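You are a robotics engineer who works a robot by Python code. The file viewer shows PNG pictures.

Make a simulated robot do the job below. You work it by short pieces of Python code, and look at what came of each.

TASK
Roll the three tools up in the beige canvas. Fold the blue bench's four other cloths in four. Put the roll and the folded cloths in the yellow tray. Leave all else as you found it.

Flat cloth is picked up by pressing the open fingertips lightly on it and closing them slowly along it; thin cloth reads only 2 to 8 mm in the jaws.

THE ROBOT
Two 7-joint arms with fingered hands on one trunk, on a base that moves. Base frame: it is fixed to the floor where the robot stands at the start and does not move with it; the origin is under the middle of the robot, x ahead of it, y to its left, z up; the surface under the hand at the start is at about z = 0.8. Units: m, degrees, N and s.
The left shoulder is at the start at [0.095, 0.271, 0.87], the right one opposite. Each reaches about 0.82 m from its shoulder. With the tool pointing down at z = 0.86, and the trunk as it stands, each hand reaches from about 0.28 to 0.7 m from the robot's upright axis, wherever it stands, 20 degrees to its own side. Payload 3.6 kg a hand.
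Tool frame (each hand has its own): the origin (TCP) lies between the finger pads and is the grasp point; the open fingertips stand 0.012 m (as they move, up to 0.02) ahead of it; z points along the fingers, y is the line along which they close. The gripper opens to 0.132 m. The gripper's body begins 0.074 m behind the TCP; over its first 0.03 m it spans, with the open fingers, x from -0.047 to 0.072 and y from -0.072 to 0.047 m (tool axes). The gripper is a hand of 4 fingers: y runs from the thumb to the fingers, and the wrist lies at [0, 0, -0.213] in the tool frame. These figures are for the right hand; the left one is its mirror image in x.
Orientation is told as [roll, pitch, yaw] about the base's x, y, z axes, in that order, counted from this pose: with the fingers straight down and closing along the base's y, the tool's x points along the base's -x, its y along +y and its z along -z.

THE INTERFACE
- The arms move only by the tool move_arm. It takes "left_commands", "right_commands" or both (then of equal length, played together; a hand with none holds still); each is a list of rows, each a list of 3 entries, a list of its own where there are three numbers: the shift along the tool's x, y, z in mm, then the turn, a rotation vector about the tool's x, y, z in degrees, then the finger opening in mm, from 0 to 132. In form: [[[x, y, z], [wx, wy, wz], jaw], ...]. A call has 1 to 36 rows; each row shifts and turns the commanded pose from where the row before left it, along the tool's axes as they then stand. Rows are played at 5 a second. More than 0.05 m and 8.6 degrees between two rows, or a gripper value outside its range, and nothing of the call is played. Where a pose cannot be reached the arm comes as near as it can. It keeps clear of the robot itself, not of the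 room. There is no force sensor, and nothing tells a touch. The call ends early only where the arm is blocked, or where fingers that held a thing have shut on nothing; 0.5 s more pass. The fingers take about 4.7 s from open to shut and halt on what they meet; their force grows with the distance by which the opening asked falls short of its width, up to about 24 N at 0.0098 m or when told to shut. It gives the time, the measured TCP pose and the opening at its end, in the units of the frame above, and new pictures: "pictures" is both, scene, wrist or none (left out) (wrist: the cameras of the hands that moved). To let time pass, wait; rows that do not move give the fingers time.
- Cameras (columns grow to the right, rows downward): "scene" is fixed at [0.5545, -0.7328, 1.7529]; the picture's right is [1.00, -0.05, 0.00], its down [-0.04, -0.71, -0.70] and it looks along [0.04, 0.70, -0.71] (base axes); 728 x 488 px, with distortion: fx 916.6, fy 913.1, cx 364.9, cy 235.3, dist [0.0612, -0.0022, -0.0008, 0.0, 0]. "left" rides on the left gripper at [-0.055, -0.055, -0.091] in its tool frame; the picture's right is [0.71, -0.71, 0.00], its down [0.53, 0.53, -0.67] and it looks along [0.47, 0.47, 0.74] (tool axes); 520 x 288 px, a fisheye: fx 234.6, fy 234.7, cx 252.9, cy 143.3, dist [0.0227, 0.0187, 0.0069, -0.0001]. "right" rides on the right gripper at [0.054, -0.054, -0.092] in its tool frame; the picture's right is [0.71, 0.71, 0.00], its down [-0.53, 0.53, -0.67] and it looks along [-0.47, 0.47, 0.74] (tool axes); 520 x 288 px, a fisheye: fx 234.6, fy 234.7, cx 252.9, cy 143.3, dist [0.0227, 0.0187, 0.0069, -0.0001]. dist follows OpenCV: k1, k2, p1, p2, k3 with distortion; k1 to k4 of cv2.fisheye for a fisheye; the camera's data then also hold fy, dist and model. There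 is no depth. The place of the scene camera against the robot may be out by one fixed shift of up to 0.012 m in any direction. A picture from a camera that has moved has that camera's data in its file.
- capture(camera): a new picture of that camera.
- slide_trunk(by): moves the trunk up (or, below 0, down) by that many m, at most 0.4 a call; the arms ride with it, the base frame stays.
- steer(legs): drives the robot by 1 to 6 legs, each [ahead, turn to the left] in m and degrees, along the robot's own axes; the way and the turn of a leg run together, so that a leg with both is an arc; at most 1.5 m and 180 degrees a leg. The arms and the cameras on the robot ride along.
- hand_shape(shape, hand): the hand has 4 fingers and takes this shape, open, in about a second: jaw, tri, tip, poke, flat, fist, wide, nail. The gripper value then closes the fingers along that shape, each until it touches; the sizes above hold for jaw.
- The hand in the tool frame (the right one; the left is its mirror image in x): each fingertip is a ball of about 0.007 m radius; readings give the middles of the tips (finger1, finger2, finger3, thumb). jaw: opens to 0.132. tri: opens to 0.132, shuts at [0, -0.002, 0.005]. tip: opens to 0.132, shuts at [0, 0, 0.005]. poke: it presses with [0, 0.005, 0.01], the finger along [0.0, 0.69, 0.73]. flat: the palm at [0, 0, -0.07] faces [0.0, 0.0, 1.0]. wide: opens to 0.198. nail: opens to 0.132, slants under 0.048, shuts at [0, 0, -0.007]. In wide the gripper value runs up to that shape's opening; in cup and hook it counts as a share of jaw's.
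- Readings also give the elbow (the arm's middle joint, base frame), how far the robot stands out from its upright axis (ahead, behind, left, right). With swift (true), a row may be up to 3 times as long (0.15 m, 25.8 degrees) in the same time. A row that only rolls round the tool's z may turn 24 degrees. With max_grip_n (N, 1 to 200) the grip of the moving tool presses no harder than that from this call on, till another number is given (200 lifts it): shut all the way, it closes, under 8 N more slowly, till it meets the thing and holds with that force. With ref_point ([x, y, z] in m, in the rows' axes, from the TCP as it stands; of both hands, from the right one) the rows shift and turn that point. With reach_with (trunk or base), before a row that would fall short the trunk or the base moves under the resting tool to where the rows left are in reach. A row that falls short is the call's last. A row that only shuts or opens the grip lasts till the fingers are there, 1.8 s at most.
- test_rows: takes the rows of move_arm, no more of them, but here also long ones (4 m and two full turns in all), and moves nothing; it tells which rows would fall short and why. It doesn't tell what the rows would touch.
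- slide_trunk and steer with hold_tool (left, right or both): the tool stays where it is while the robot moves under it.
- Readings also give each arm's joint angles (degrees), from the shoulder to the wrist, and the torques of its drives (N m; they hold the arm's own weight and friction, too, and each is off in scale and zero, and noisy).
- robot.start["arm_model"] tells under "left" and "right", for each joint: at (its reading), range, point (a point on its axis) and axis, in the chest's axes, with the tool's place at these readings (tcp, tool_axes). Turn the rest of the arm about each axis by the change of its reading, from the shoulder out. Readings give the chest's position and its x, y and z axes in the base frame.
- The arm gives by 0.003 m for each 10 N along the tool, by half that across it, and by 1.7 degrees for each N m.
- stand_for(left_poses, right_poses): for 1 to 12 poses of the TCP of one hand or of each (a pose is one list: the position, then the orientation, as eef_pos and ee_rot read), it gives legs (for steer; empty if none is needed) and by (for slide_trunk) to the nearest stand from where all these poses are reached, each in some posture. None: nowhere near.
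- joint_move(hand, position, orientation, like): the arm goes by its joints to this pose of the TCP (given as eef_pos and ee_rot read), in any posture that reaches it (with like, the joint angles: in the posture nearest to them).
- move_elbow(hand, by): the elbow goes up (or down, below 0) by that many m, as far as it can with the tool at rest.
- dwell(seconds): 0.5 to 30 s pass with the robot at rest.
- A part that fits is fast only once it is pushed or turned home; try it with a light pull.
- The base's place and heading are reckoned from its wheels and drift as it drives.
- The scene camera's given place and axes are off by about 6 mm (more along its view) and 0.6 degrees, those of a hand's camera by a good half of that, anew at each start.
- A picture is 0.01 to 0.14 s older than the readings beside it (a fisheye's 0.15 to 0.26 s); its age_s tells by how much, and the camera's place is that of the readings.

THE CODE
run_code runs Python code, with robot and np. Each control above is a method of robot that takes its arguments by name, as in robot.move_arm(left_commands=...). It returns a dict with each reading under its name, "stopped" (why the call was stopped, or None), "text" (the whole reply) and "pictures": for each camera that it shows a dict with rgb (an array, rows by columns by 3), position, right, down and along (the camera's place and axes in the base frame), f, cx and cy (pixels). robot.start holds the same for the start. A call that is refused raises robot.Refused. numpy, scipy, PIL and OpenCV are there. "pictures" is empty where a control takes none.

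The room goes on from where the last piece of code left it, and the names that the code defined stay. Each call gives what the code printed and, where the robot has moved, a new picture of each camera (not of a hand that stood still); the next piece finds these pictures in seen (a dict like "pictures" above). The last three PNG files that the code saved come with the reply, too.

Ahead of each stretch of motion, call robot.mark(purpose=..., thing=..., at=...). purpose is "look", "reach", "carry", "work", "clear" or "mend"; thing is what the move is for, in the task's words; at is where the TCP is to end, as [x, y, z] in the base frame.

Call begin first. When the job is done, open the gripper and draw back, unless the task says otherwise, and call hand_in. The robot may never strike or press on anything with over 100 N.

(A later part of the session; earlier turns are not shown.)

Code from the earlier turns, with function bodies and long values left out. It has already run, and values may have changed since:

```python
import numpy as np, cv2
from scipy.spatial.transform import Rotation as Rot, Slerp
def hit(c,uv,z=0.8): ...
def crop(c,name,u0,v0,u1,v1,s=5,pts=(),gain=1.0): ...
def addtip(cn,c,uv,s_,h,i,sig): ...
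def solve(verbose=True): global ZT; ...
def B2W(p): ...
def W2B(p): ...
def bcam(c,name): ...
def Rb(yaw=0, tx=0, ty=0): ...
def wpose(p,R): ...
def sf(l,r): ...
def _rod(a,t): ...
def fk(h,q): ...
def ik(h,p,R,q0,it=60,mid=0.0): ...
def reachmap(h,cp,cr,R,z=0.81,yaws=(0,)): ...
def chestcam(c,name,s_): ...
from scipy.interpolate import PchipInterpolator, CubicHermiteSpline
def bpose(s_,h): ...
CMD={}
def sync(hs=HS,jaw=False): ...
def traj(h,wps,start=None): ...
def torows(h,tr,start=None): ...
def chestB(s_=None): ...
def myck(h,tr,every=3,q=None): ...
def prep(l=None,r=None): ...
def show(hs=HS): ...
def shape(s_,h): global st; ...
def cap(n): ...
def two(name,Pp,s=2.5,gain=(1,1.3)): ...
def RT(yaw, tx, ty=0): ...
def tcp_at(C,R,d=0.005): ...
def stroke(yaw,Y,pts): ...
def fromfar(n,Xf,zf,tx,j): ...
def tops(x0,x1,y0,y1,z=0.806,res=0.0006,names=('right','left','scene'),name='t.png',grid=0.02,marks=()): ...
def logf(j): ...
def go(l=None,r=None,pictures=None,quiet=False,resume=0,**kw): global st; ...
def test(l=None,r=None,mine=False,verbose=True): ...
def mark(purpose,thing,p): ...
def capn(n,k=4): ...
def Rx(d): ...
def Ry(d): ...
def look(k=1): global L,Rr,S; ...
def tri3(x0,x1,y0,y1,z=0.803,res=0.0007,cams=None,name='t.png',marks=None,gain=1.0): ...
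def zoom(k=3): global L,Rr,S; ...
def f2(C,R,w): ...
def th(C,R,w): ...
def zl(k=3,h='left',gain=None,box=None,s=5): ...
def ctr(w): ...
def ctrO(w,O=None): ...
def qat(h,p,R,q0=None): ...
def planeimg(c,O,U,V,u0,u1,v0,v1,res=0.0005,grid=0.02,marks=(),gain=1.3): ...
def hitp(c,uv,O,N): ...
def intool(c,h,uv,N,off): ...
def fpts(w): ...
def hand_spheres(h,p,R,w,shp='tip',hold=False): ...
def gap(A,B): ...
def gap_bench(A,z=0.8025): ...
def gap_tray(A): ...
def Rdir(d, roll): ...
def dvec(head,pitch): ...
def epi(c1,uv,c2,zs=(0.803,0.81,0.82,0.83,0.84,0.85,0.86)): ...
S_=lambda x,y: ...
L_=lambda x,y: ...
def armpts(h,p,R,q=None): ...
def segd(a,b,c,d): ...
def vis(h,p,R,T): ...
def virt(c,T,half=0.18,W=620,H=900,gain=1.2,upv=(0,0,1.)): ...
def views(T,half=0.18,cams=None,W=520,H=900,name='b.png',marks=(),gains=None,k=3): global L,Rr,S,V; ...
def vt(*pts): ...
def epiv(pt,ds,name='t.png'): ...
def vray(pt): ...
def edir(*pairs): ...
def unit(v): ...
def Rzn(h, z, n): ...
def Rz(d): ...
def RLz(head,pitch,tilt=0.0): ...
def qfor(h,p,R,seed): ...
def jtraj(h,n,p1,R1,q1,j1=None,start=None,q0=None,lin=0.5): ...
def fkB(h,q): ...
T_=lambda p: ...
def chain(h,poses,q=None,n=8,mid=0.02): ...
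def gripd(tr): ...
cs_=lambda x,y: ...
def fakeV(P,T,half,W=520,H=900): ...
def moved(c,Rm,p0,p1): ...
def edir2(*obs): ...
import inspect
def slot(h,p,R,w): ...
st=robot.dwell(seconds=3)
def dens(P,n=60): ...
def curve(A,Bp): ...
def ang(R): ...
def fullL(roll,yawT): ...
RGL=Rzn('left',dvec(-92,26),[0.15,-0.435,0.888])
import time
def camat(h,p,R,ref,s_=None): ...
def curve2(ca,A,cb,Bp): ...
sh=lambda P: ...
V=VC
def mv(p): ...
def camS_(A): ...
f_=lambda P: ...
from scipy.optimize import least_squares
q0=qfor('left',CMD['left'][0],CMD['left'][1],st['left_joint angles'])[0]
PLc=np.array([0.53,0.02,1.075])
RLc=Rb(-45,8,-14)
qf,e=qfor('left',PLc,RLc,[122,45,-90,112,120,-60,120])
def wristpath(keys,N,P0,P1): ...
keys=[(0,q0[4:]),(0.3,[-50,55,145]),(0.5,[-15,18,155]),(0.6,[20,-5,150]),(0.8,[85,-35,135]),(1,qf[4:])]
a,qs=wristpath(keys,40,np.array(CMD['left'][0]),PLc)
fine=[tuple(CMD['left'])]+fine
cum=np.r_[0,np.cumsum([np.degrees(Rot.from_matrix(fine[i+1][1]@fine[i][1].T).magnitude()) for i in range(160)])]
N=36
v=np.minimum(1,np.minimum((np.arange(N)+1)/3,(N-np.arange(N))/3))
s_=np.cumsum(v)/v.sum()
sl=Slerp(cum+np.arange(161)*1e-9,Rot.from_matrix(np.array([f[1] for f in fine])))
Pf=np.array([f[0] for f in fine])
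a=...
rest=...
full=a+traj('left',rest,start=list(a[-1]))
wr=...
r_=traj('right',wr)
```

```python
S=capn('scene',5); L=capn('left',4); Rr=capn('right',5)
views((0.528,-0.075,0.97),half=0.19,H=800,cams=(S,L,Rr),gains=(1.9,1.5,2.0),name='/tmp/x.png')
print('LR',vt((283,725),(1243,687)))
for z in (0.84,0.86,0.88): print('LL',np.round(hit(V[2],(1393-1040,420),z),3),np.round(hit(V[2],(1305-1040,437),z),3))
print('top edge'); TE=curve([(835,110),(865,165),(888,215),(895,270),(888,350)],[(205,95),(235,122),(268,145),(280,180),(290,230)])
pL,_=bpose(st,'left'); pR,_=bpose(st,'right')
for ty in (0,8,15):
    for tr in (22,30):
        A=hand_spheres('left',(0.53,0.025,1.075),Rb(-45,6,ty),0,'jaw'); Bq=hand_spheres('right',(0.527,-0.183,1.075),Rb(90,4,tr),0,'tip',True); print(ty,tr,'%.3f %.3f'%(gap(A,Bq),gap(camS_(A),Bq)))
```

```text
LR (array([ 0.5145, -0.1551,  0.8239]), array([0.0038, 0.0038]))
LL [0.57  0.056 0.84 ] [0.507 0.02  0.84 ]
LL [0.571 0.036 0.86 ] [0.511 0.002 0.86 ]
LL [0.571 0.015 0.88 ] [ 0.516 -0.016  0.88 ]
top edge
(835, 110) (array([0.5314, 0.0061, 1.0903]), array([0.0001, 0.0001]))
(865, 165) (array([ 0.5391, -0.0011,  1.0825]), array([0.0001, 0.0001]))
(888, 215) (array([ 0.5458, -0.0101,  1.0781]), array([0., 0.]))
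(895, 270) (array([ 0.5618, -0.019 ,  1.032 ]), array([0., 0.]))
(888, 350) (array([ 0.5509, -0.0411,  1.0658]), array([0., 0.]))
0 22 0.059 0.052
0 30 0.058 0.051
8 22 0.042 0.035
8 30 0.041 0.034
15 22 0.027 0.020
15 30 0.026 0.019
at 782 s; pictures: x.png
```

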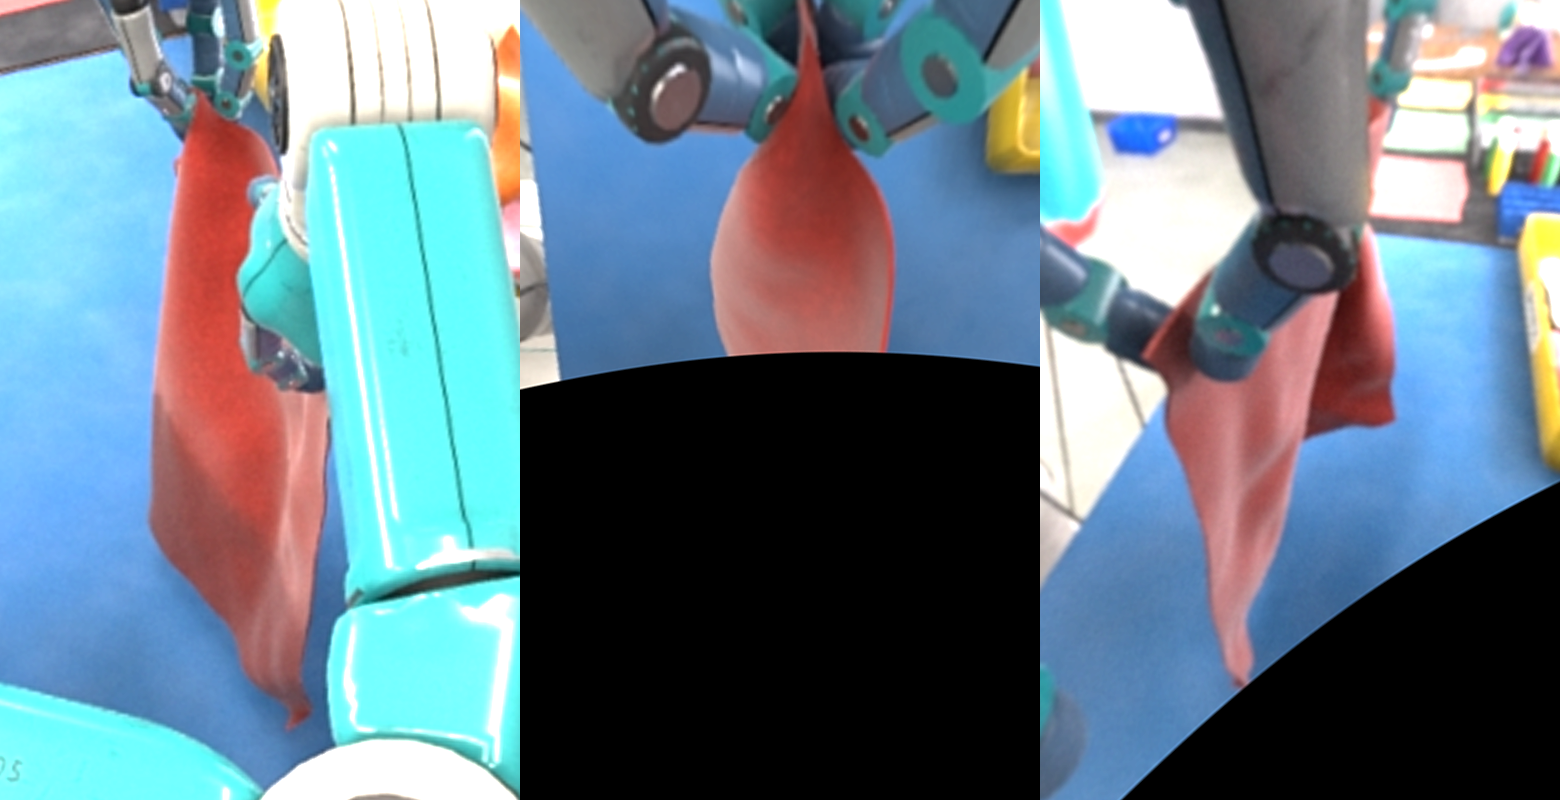

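```python
wl=[(7,(0.522,0.026,1.08),Rb(-45,5,8),0)]; wr=[(7,(0.52,-0.189,1.08),Rb(90,4,22),0)]
assert 'every row is in reach' in test(l=wl,r=wr)
go(l=wl,r=wr)
time.sleep(1.5)
views((0.52,-0.08,0.97),half=0.19,H=800,k=1,gains=(1.8,1.5,1.9))
```

```text
left rows 7 max step 2.0 mm 3.6 deg
right rows 7 max step 4.1 mm 0.0 deg
every row is in reach
left fingertips at the last pose, as now bent (base frame): [[0.48, 0.218, 1.075], [0.476, 0.226, 1.073], [0.468, 0.223, 1.072], [0.471, 0.214, 1.074]]
right fingertips at the last pose, as now bent (base frame): [[0.581, -0.044, 1.048], [0.547, 0.019, 1.074], [0.523, 0.092, 1.111], [0.56, 0.024, 1.075]]
t 784.1
left p [0.5219 0.0256 1.0823] err mm [-0.1 -0.4  2.3] deg [-0.2 -0.4  0. ] w 0.0 jaw q [ 141.   32. -109.  100.  134.  -71.  119.] tau [10.77, 5.27, 2.69, -3.98, -0.24, -0.17, 0.03]
right p [ 0.5199 -0.189   1.0802] err mm [-0.1 -0.   0.2] deg [-0.1 -0.3 -0. ] w 0.0 tip q [  75.   68.  -40.  123.  109.  -88. -105.] tau [11.43, 4.74, 4.67, -0.61, -0.15, 0.06, -0.13]
at 787 s; pictures: scene, right, left, b.png
```

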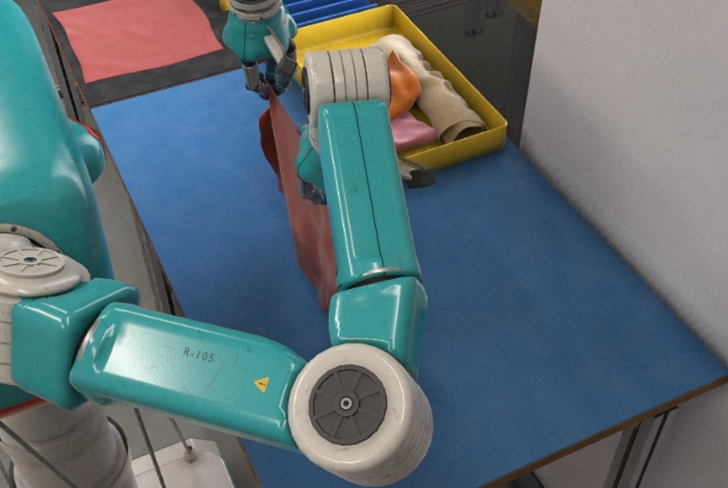

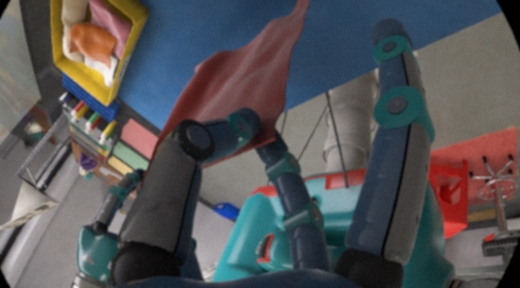

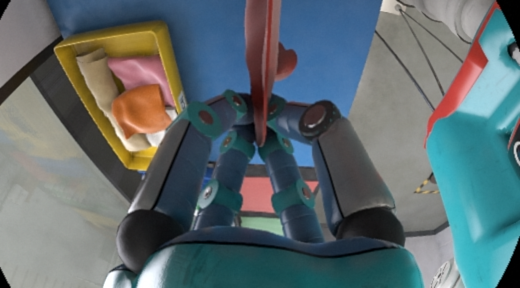

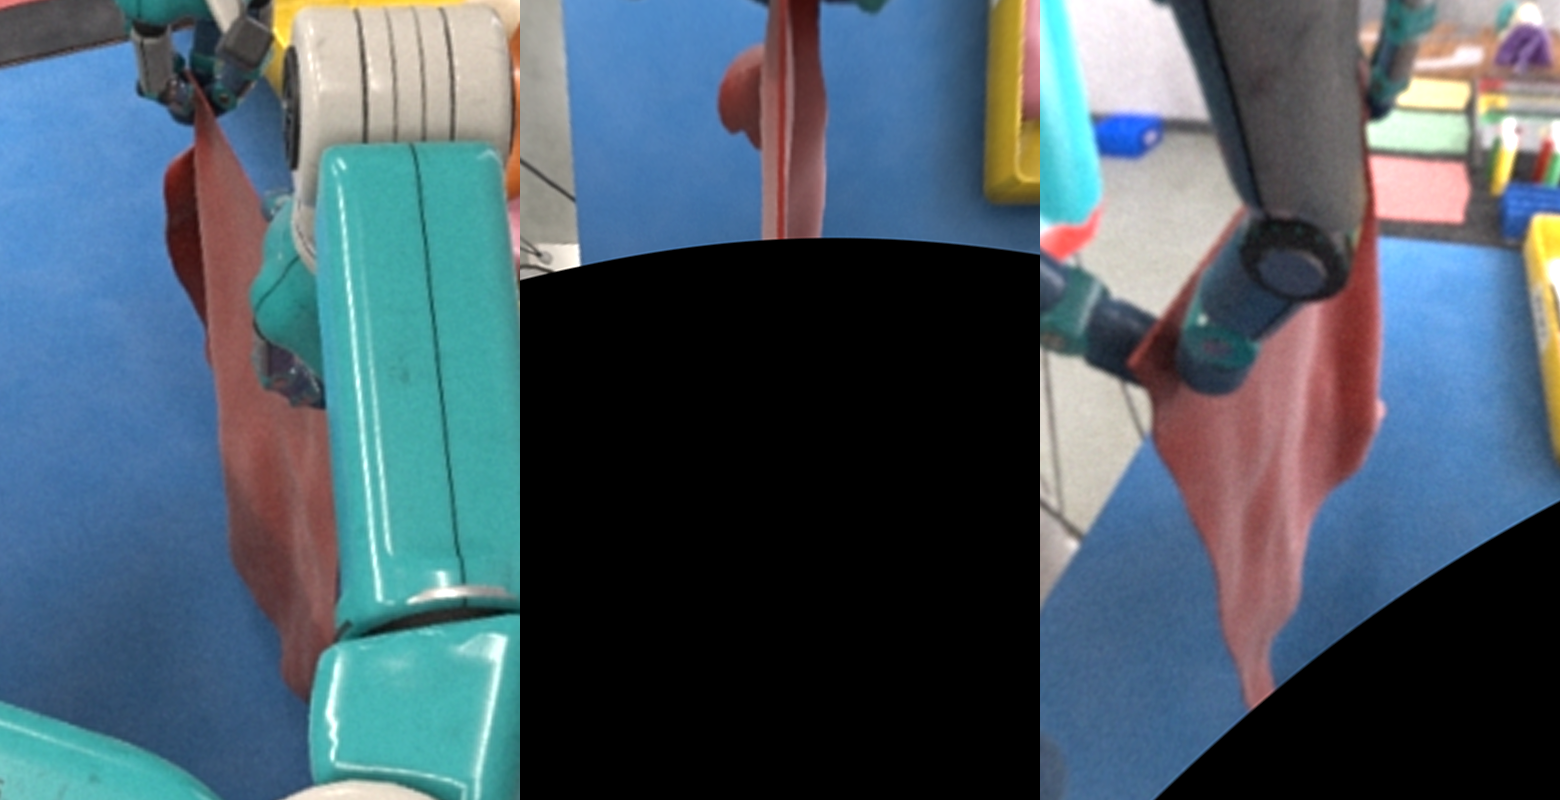

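```python
print(st['t']); show()
XS=[(4,0.53,1.048),(5,0.582,1.018),(6,0.648,0.962),(6,0.702,0.917)]
YL=[0.025,0.022,0.017,0.013]; TX=[2,-3,-7,-9]
wl=[(n,(x,y,z-0.002),Rb(-45,t,5),0) for (n,x,z),y,t in zip(XS,YL,TX)]
wr=[(n,(x,y-0.213,z),Rb(90,t,22),0) for (n,x,z),y,t in zip(XS,YL,TX)]
t_=test(l=wl,r=wr,mine=True)
tr_,n=prep(wl,wr)
for i in range(0,n,4):
    a_,b_=tr_['left'][i],tr_['right'][i]; A=hand_spheres('left',a_[0],a_[1],0,'jaw'); Bq=hand_spheres('right',b_[0],b_[1],0,'tip',True)
    print(i,'d %.3f'%np.linalg.norm(a_[0]-b_[0]),'gap %.3f cam %.3f tray %.3f'%(gap(A,Bq),gap(camS_(A),Bq),gap_tray(A)))
```

```text
784.1
left p [0.5219 0.0256 1.0823] err mm [-0.1 -0.4  2.3] deg [-0.2 -0.4  0. ] w 0.0 jaw q [ 141.   32. -109.  100.  134.  -71.  119.] tau [10.77, 5.27, 2.69, -3.98, -0.24, -0.17, 0.03]
right p [ 0.5199 -0.189   1.0802] err mm [-0.1 -0.   0.2] deg [-0.1 -0.3 -0. ] w 0.0 tip q [  75.   68.  -40.  123.  109.  -88. -105.] tau [11.43, 4.74, 4.67, -0.61, -0.15, 0.06, -0.13]
left rows 21 max step 15.2 mm 1.1 deg
l 0 [0.523 0.026 1.074] [ 135.   33. -104.   99.  129.  -74.  122.] elbow [0.42 0.26 1.37] 
l 3 [0.53  0.025 1.046] [124.  35. -96.  99. 121. -77. 126.] elbow [0.45 0.28 1.33] 
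l 6 [0.558 0.023 1.028] [117.  32. -93.  91. 118. -82. 122.] elbow [0.47 0.27 1.29] 
l 9 [0.593 0.021 1.008] [111.  28. -91.  80. 116. -86. 115.] elbow [0.49 0.26 1.26] 
l 12 [0.627 0.019 0.979] [106.  23. -90.  68. 113. -88. 108.] elbow [0.5  0.24 1.22] 
l 15 [0.658 0.016 0.951] [102.  16. -89.  53. 110. -91. 100.] elbow [0.5  0.22 1.19] 
l 18 [0.689 0.014 0.926] [ 98.   6. -86.  31. 106. -94.  88.] elbow [0.49 0.17 1.16] 
l 20 [0.702 0.013 0.915] [ 96.  -3. -76.  12.  94. -97.  78.] elbow [0.47 0.13 1.14] ERR 0.006
right rows 21 max step 15.2 mm 1.1 deg
r 0 [ 0.522 -0.189  1.074] [  75.   69.  -42.  122.  109.  -86. -106.] elbow [ 0.4  -0.52  1.17] 
r 3 [ 0.53  -0.188  1.048] [  75.   69.  -47.  121.  108.  -83. -109.] elbow [ 0.4  -0.52  1.17] 
r 6 [ 0.558 -0.189  1.03 ] [  75.   66.  -52.  114.  108.  -83. -115.] elbow [ 0.41 -0.51  1.16] 
r 9 [ 0.593 -0.192  1.01 ] [  76.   62.  -56.  103.  108.  -83. -122.] elbow [ 0.43 -0.49  1.15] 
r 12 [ 0.627 -0.194  0.981] [  75.   57.  -59.   93.  108.  -84. -129.] elbow [ 0.44 -0.48  1.14] 
r 15 [ 0.658 -0.197  0.953] [  75.   52.  -60.   82.  106.  -85. -136.] elbow [ 0.46 -0.46  1.13] 
r 18 [ 0.689 -0.199  0.928] [  75.   46.  -61.   69.  105.  -86. -143.] elbow [ 0.47 -0.43  1.11] 
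r 20 [ 0.702 -0.2    0.917] [  75.   43.  -61.   63.  104.  -87. -147.] elbow [ 0.48 -0.41  1.11] 
left hand would fall short: row 21 (row 21: the arm would meet the robot's body; short by 0.006 m and 0.0 degrees; the last pose is in reach with the trunk moved by -0.05 m; with reach_with the robot looks for a place from which the rows are in reach)
left fingertips at the last pose, as now bent (base frame): [[0.651, 0.272, 0.91], [0.647, 0.28, 0.907], [0.639, 0.277, 0.908], [0.642, 0.268, 0.91]]
right fingertips at the last pose, as now bent (base frame): [[0.75, 0.012, 0.886], [0.719, 0.076, 0.913], [0.7, 0.152, 0.949], [0.732, 0.082, 0.911]]
0 d 0.215 gap 0.048 cam 0.041 tray 0.262
4 d 0.213 gap 0.051 cam 0.044 tray 0.228
8 d 0.213 gap 0.051 cam 0.044 tray 0.182
12 d 0.213 gap 0.051 cam 0.044 tray 0.130
16 d 0.213 gap 0.051 cam 0.044 tray 0.086
20 d 0.213 gap 0.051 cam 0.044 tray 0.064
at 787 s; pictures: scene
```

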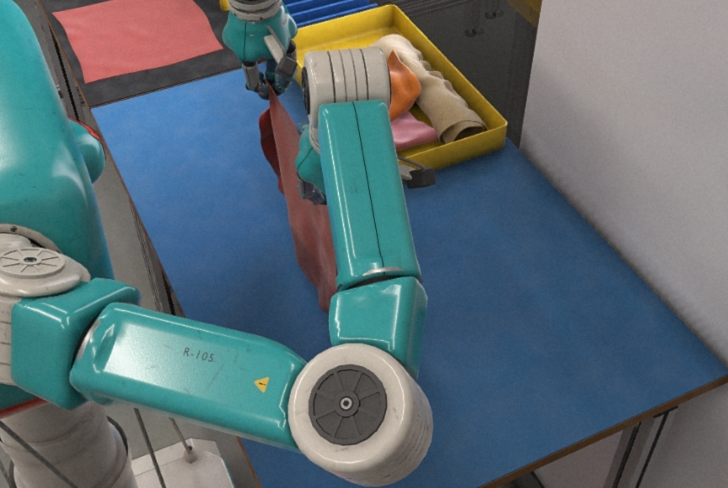

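```python
TXL=[3,1,0,-1]; TYL=[6,3,-2,-6]
wl=[(n,(x,y,z-0.002),Rb(-45,t,ty),0) for (n,x,z),y,t,ty in zip(XS,YL,TXL,TYL)]
wr=[(n,(x,y-0.213,z),Rb(90,t,22),0) for (n,x,z),y,t in zip(XS,YL,[2,-1,-4,-6])]
assert 'every row is in reach' in test(l=wl,r=wr)
mark('work','red cloth',wl[-1][1])
go(l=wl,r=wr)
S=capn('scene',3); L=capn('left',3); Rr=capn('right',3)
tri3(0.46,0.78,-0.28,0.10,z=0.803,res=0.0006,cams=(S,L,Rr),gain=1.4)
```

```text
left rows 21 max step 15.2 mm 0.9 deg
right rows 21 max step 15.2 mm 0.6 deg
every row is in reach
left fingertips at the last pose, as now bent (base frame): [[0.653, 0.271, 0.912], [0.649, 0.279, 0.907], [0.641, 0.276, 0.907], [0.644, 0.267, 0.911]]
right fingertips at the last pose, as now bent (base frame): [[0.751, 0.013, 0.885], [0.719, 0.077, 0.912], [0.699, 0.151, 0.949], [0.732, 0.082, 0.911]]
t 791.5
left p [0.7025 0.0128 0.9174] err mm [ 0.5 -0.2  2.4] deg [-0.  -0.1 -0.2] w 0.0 jaw q [ 106.   18. -110.   53.  130.  -67.   89.] tau [16.88, 5.26, 3.24, -3.72, -0.12, -0.14, 0.14]
right p [ 0.7031 -0.2007  0.9173] err mm [ 1.1 -0.7  0.3] deg [ 0.  -0.3 -0.3] w 0.0 tip q [  70.   43.  -53.   68.   97.  -88. -144.] tau [16.18, 6.86, 5.05, 1.95, -0.12, 0.0, -0.07]
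at 792 s; pictures: scene, right, left, t.png
```

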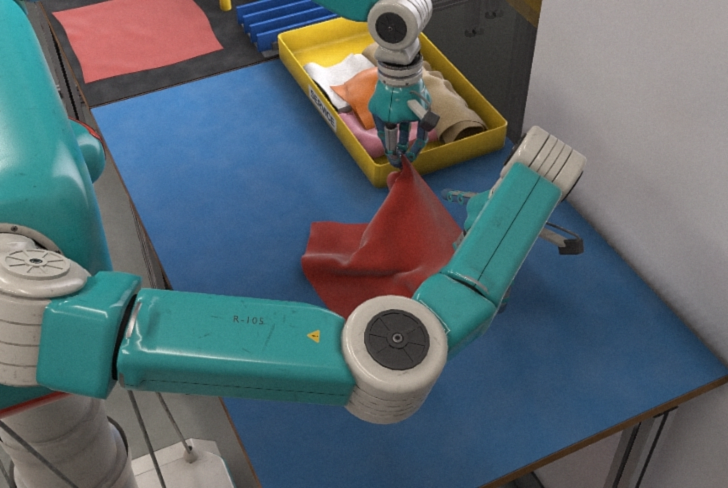

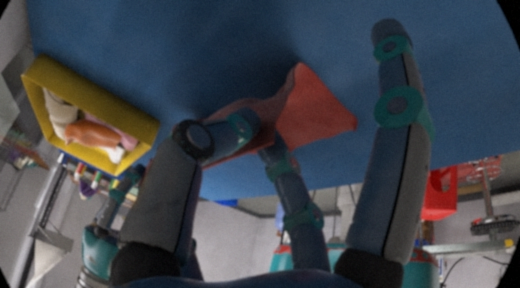

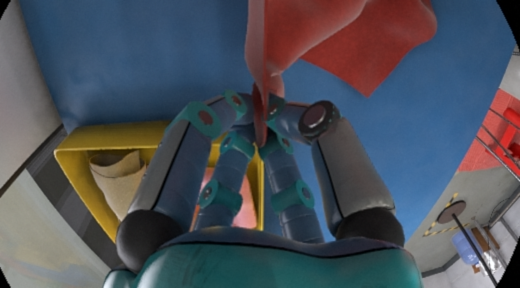

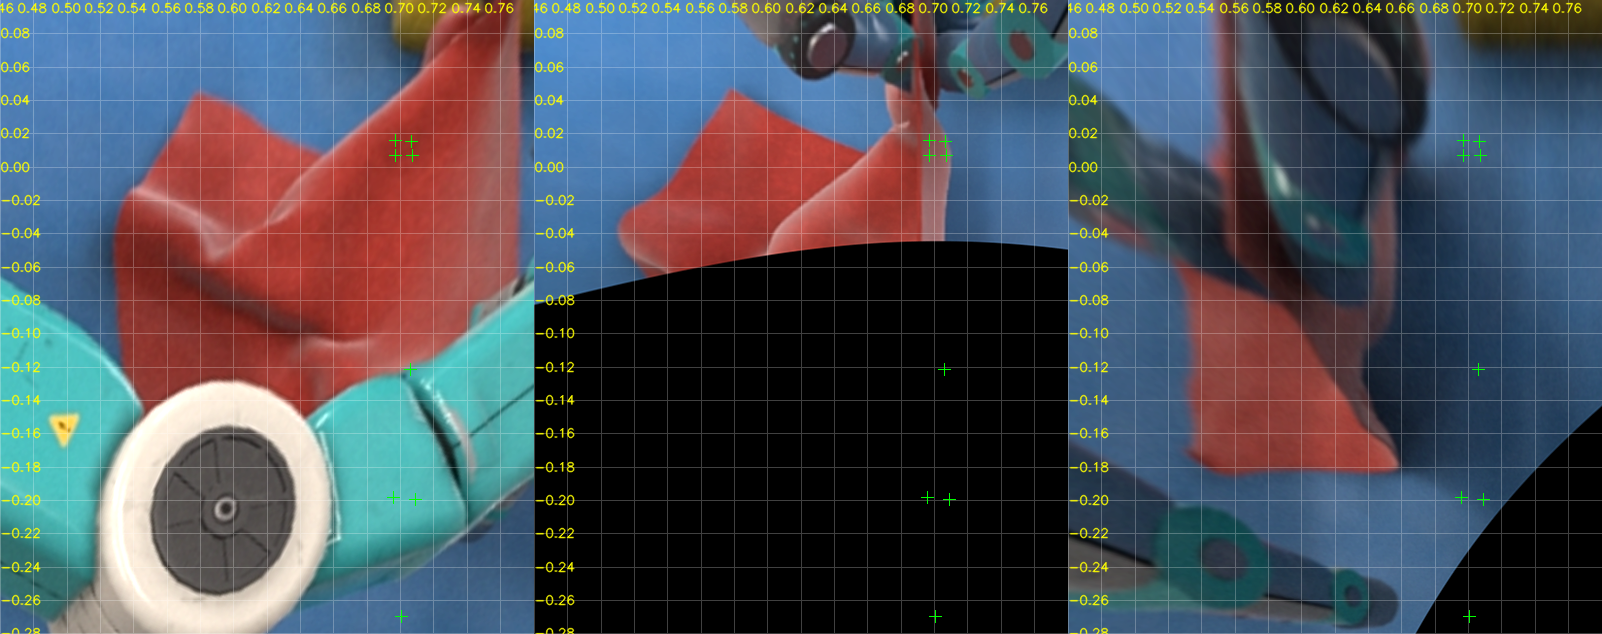

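```python
S=capn('scene',6); L=capn('left',4); Rr=capn('right',5)
views((0.625,-0.02,0.84),half=0.105,H=760,W=780,cams=(S,L),gains=(1.9,1.7),name='a.png'); VA=V
views((0.62,-0.15,0.84),half=0.10,H=620,W=1300,cams=(Rr,),gains=(2.2,),name='b.png'); VB=V
```

```text
at 792 s; pictures: a.png, b.png
```

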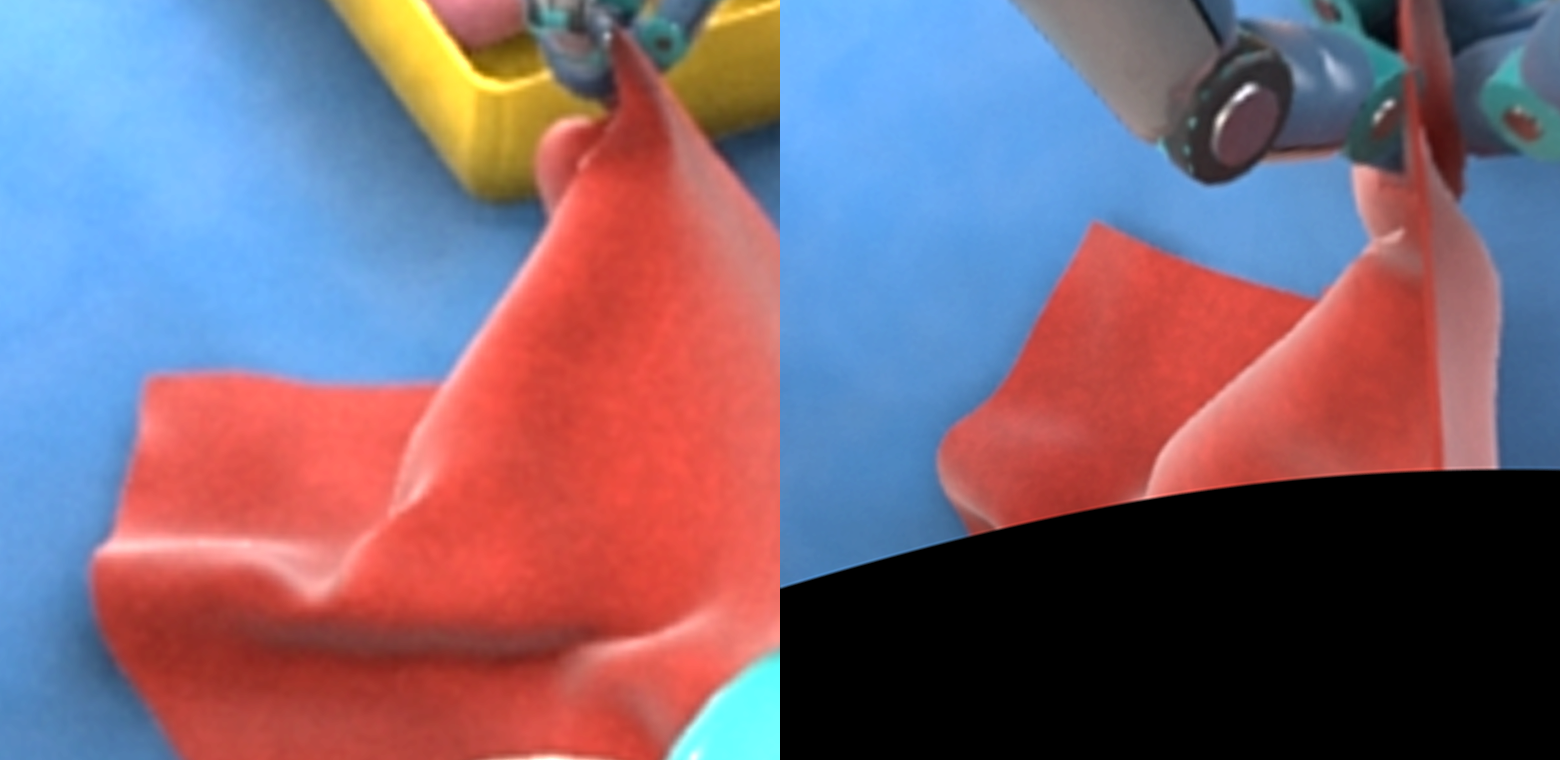

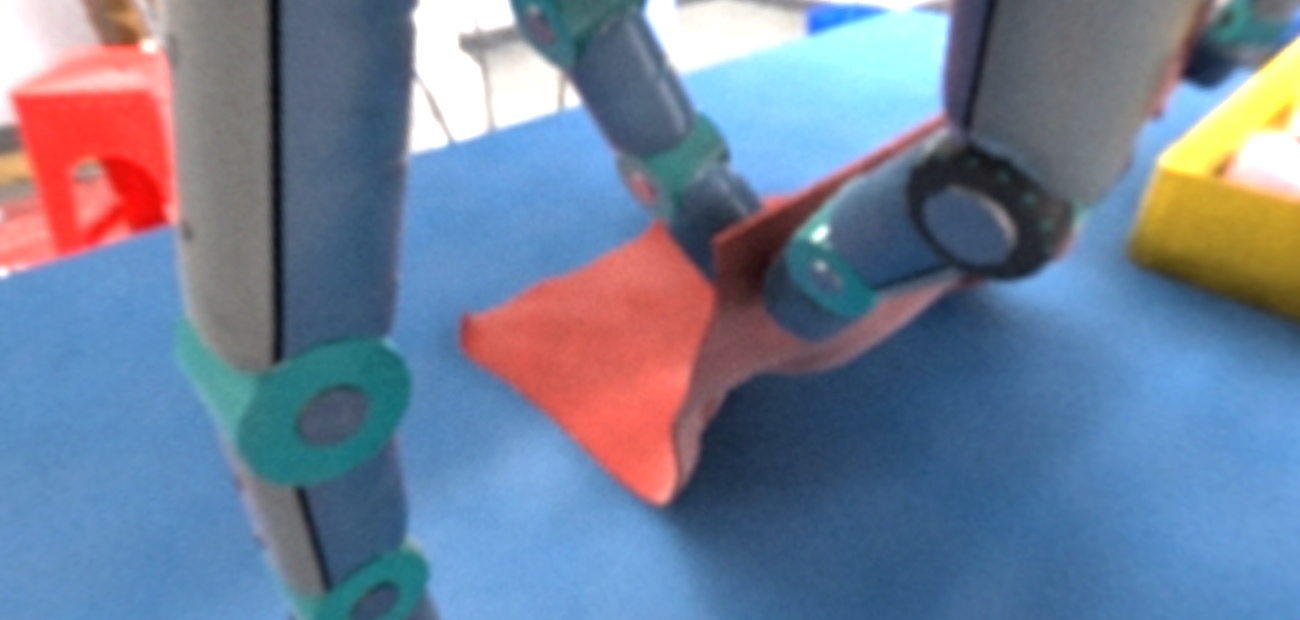

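```python
wl=[(7,(0.748,-0.012,0.913),Rb(-45,12,-10),0)]; wr=[(7,(0.746,-0.225,0.915),Rb(90,4,22),0)]
assert 'every row is in reach' in test(l=wl,r=wr)
print(gap_tray(hand_spheres('left',*wl[0][1:3],0,'jaw')))
mark('work','red cloth',wl[-1][1])
go(l=wl,r=wr)
S=capn('scene',4); L=capn('left',3); Rr=capn('right',3)
views((0.66,-0.04,0.84),half=0.115,H=760,W=780,cams=(S,L),gains=(1.9,1.7),name='a.png'); VA=V
tri3(0.50,0.82,-0.30,0.08,z=0.803,res=0.0006,cams=(S,L,Rr),gain=1.4)
```

```text
left rows 7 max step 9.5 mm 2.2 deg
right rows 7 max step 9.2 mm 1.6 deg
every row is in reach
left fingertips at the last pose, as now bent (base frame): [[0.706, 0.265, 0.912], [0.703, 0.273, 0.906], [0.695, 0.27, 0.904], [0.697, 0.261, 0.908]]
right fingertips at the last pose, as now bent (base frame): [[0.804, 0.007, 0.883], [0.77, 0.071, 0.909], [0.747, 0.143, 0.947], [0.783, 0.076, 0.91]]
0.07974416228166138
t 793.3
left p [ 0.748  -0.0128  0.9153] err mm [-0.  -0.8  2.3] deg [ 0.   0.1 -0. ] w 0.0 jaw q [ 107.   15. -112.   52.  126.  -54.   92.] tau [17.54, 6.36, 2.72, -3.88, -0.25, 0.15, 0.13]
right p [ 0.7468 -0.2258  0.915 ] err mm [ 0.8 -0.8  0. ] deg [-0.1  0.2  0.2] w 0.0 tip q [  71.   45.  -54.   64.   93.  -81. -150.] tau [16.72, 7.11, 5.02, 1.31, -0.07, -0.02, -0.12]
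at 793 s; pictures: scene, right, left, a.png, t.png
```

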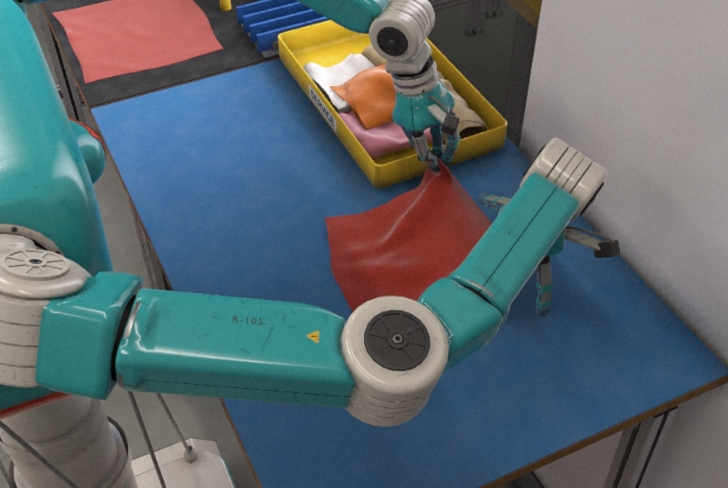

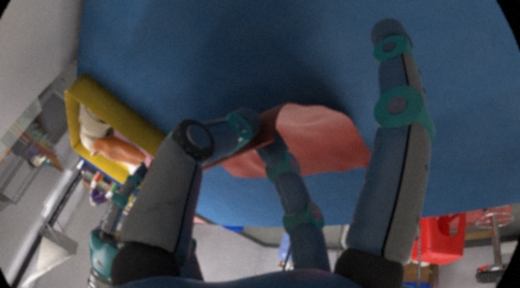

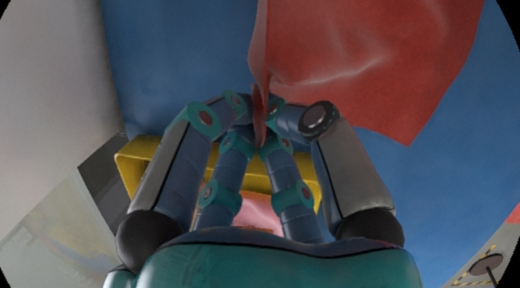

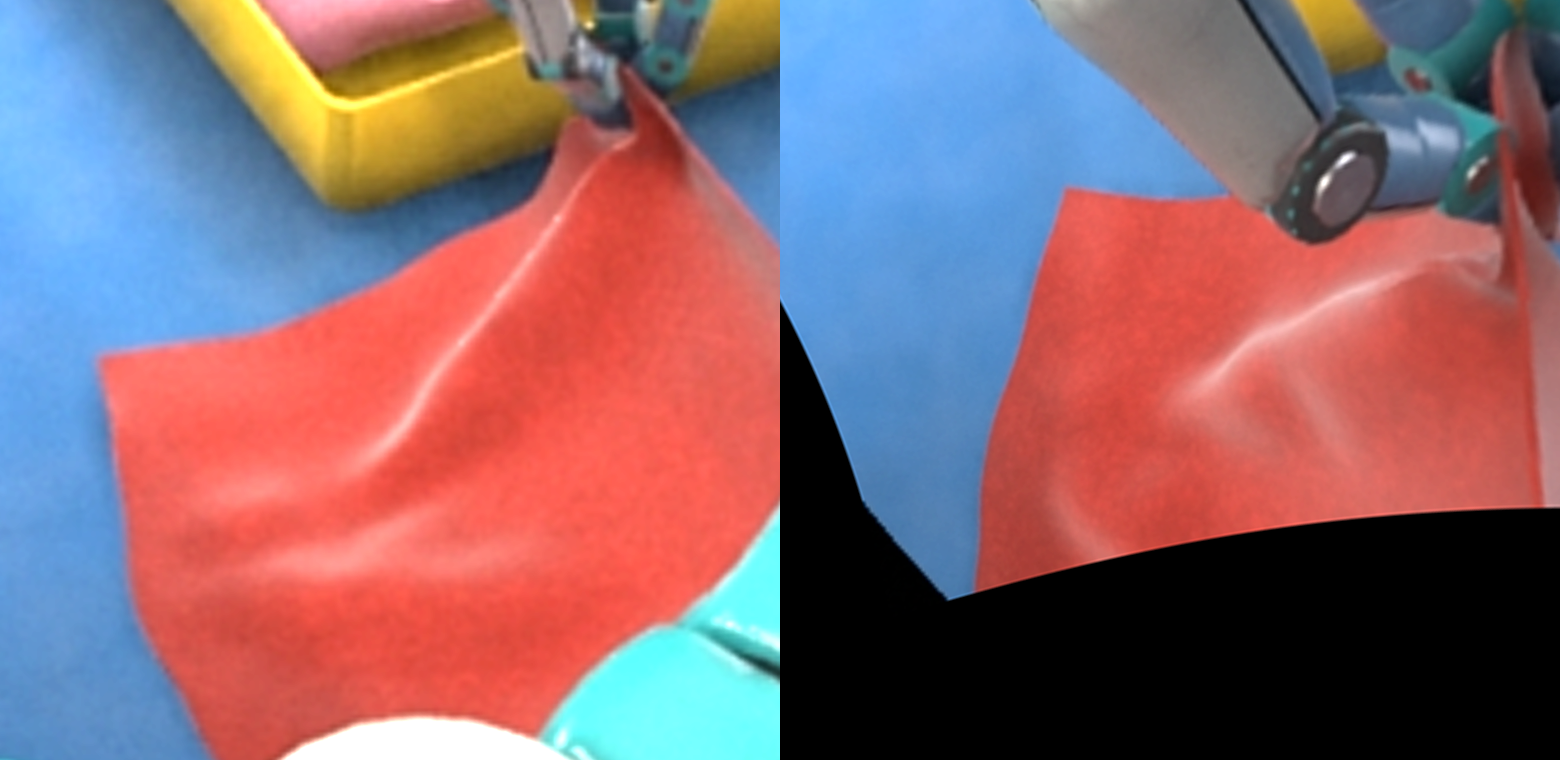

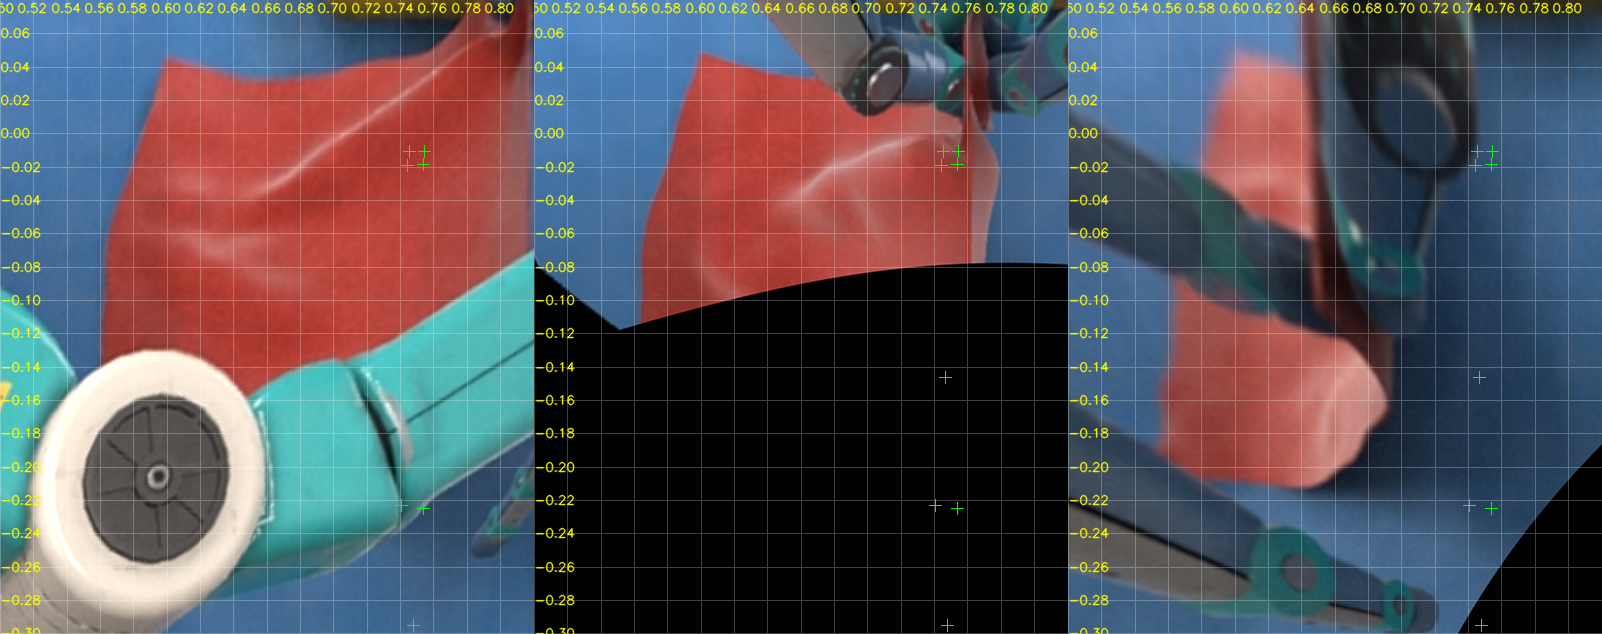

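```python
V=VA; LL=vt((100,357),(1066,187))[0]; print('LL',LL)
views((0.58,-0.19,0.805),half=0.05,H=500,W=900,cams=(Rr,),gains=(2.2,),name='b.png')
RLe=Rz(-11)@Rb(-45,35,-6); RRe=Rz(5)@Rb(90,34,0)
wl=[(4,(0.712,0.001,0.910),Rz(-3)@Rb(-45,14,-9),0),(5,(0.661,0.016,0.888),Rz(-7)@Rb(-45,22,-8),0),(4,(0.628,0.027,0.856),Rz(-10)@Rb(-45,31,-7),0),(4,(0.614,0.032,0.831),RLe,0)]
wr=[(4,(0.70,-0.211,0.912),Rb(90,8,19),0),(5,(0.637,-0.195,0.890),Rz(1)@Rb(90,19,11),0),(4,(0.595,-0.183,0.857),Rz(3)@Rb(90,29,4),0),(4,(0.578,-0.178,0.832),RRe,0)]
t_=test(l=wl,r=wr)
tr_,n=prep(wl,wr)
for i in range(0,n,2):
    a_,b_=tr_['left'][i],tr_['right'][i]; A=hand_spheres('left',a_[0],a_[1],0,'jaw'); Bq=hand_spheres('right',b_[0],b_[1],0,'tip',True)
    print(i,'d %.3f'%np.linalg.norm(a_[0]-b_[0]),'gap %.3f cam %.3f tray %.3f bench %.3f %.3f'%(gap(A,Bq),gap(camS_(A),Bq),gap_tray(A),gap_bench(A),gap_bench(Bq)))
print(gap(camS_(A),hand_spheres('right',b_[0],b_[1],30,'tip')))
```

```text
LL [0.6003 0.0477 0.8017]
left rows 17 max step 12.9 mm 2.5 deg
right rows 17 max step 15.1 mm 3.1 deg
every row is in reach
left fingertips at the last pose, as now bent (base frame): [[0.566, 0.256, 0.831], [0.566, 0.265, 0.827], [0.559, 0.263, 0.822], [0.558, 0.254, 0.825]]
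right fingertips at the last pose, as now bent (base frame): [[0.641, -0.015, 0.829], [0.602, 0.05, 0.823], [0.566, 0.127, 0.832], [0.612, 0.056, 0.831]]
0 d 0.213 gap 0.083 cam 0.076 tray 0.078 bench 0.098 0.074
2 d 0.212 gap 0.082 cam 0.075 tray 0.072 bench 0.097 0.074
4 d 0.212 gap 0.081 cam 0.074 tray 0.064 bench 0.094 0.074
6 d 0.212 gap 0.080 cam 0.073 tray 0.055 bench 0.085 0.069
8 d 0.212 gap 0.079 cam 0.072 tray 0.050 bench 0.073 0.063
10 d 0.212 gap 0.079 cam 0.072 tray 0.048 bench 0.058 0.051
12 d 0.213 gap 0.078 cam 0.071 tray 0.051 bench 0.041 0.039
14 d 0.213 gap 0.077 cam 0.070 tray 0.054 bench 0.026 0.027
16 d 0.213 gap 0.077 cam 0.070 tray 0.057 bench 0.016 0.016
0.060956565496149875
at 793 s; pictures: scene, b.png
```

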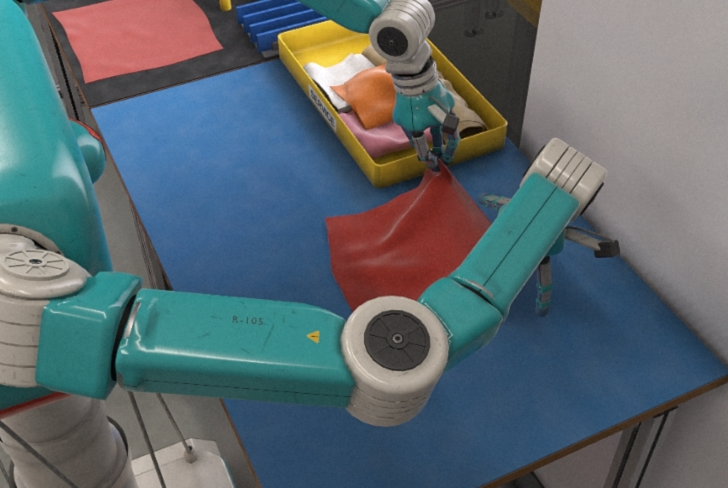

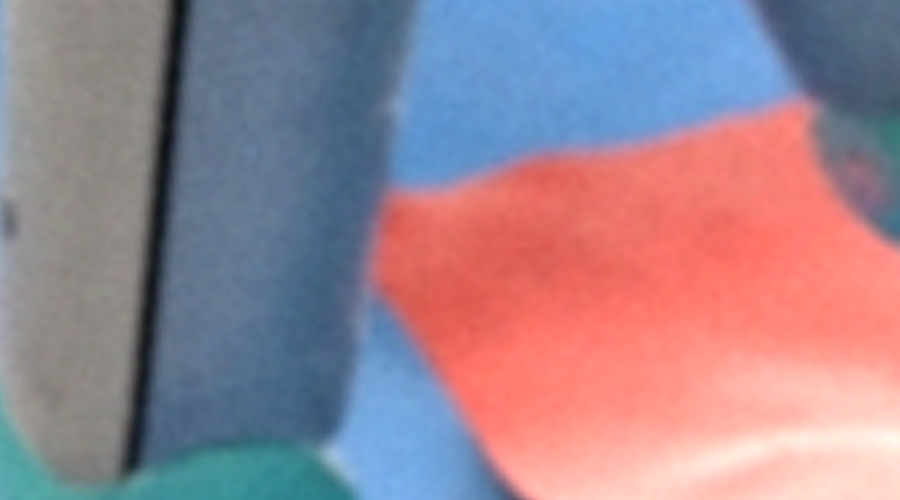

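```python
show(st)
print(CMD)
for w in wl: print(w[0], np.round(w[1],3), ang(w[2]), w[3])
for w in wr: print(w[0], np.round(w[1],3), ang(w[2]), w[3])
import inspect
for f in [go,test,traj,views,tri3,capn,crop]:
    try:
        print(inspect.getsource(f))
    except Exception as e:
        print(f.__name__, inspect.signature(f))
```

```text
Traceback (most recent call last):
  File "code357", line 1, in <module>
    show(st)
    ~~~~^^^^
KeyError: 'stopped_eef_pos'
at 793 s; pictures: none, as the robot has not moved
```

```python
import os,glob
print(type(st), list(st.keys()))
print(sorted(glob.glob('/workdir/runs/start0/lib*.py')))
print(CMD)
for w in wl: print(w[0], np.round(w[1],3), ang(w[2]), w[3])
for w in wr: print(w[0], np.round(w[1],3), ang(w[2]), w[3])
import inspect
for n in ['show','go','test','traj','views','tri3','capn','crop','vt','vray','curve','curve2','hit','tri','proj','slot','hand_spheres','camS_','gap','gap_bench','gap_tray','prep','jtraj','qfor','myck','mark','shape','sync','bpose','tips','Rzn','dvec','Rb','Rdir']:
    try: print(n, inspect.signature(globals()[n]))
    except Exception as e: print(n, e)
```

```text
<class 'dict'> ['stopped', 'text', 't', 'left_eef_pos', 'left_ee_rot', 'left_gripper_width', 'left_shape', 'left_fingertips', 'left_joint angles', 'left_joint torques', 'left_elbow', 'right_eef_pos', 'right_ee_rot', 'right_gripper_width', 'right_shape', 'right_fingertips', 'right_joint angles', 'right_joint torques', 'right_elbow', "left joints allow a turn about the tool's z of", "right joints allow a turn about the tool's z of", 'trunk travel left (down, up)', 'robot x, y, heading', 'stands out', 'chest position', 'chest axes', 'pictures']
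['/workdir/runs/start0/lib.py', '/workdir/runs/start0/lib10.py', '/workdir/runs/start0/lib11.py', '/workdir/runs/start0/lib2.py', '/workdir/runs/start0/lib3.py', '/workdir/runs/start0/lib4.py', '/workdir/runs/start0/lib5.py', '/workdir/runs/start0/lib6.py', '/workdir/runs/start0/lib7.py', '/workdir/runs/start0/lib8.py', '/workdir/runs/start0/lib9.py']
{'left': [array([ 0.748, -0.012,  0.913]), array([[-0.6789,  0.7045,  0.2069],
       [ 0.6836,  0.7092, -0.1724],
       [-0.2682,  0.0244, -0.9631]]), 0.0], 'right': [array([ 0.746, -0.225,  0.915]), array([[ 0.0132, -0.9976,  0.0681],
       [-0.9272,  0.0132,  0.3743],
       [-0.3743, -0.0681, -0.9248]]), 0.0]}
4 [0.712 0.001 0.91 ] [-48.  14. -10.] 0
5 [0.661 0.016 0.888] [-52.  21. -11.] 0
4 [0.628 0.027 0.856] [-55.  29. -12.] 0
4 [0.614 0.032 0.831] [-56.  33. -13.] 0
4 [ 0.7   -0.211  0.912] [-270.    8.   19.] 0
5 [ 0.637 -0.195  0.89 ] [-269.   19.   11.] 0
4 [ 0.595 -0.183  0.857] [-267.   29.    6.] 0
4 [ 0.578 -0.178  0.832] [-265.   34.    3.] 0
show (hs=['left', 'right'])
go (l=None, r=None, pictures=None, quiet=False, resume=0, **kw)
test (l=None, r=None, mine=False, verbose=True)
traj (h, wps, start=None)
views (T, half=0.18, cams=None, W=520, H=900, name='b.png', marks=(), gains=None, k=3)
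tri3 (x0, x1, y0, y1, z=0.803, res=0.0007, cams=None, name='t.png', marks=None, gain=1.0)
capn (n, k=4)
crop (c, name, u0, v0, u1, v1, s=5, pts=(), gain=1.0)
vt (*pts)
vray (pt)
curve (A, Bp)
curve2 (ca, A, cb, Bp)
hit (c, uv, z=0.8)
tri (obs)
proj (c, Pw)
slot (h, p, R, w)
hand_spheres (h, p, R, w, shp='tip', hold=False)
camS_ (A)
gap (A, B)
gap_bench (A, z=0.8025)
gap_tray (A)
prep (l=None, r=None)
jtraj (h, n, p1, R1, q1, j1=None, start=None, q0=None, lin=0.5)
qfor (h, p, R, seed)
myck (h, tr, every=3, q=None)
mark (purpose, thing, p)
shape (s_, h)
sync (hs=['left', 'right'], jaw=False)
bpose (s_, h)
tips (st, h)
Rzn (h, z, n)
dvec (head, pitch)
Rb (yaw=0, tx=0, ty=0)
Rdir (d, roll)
at 793 s; pictures: none, as the robot has not moved
```

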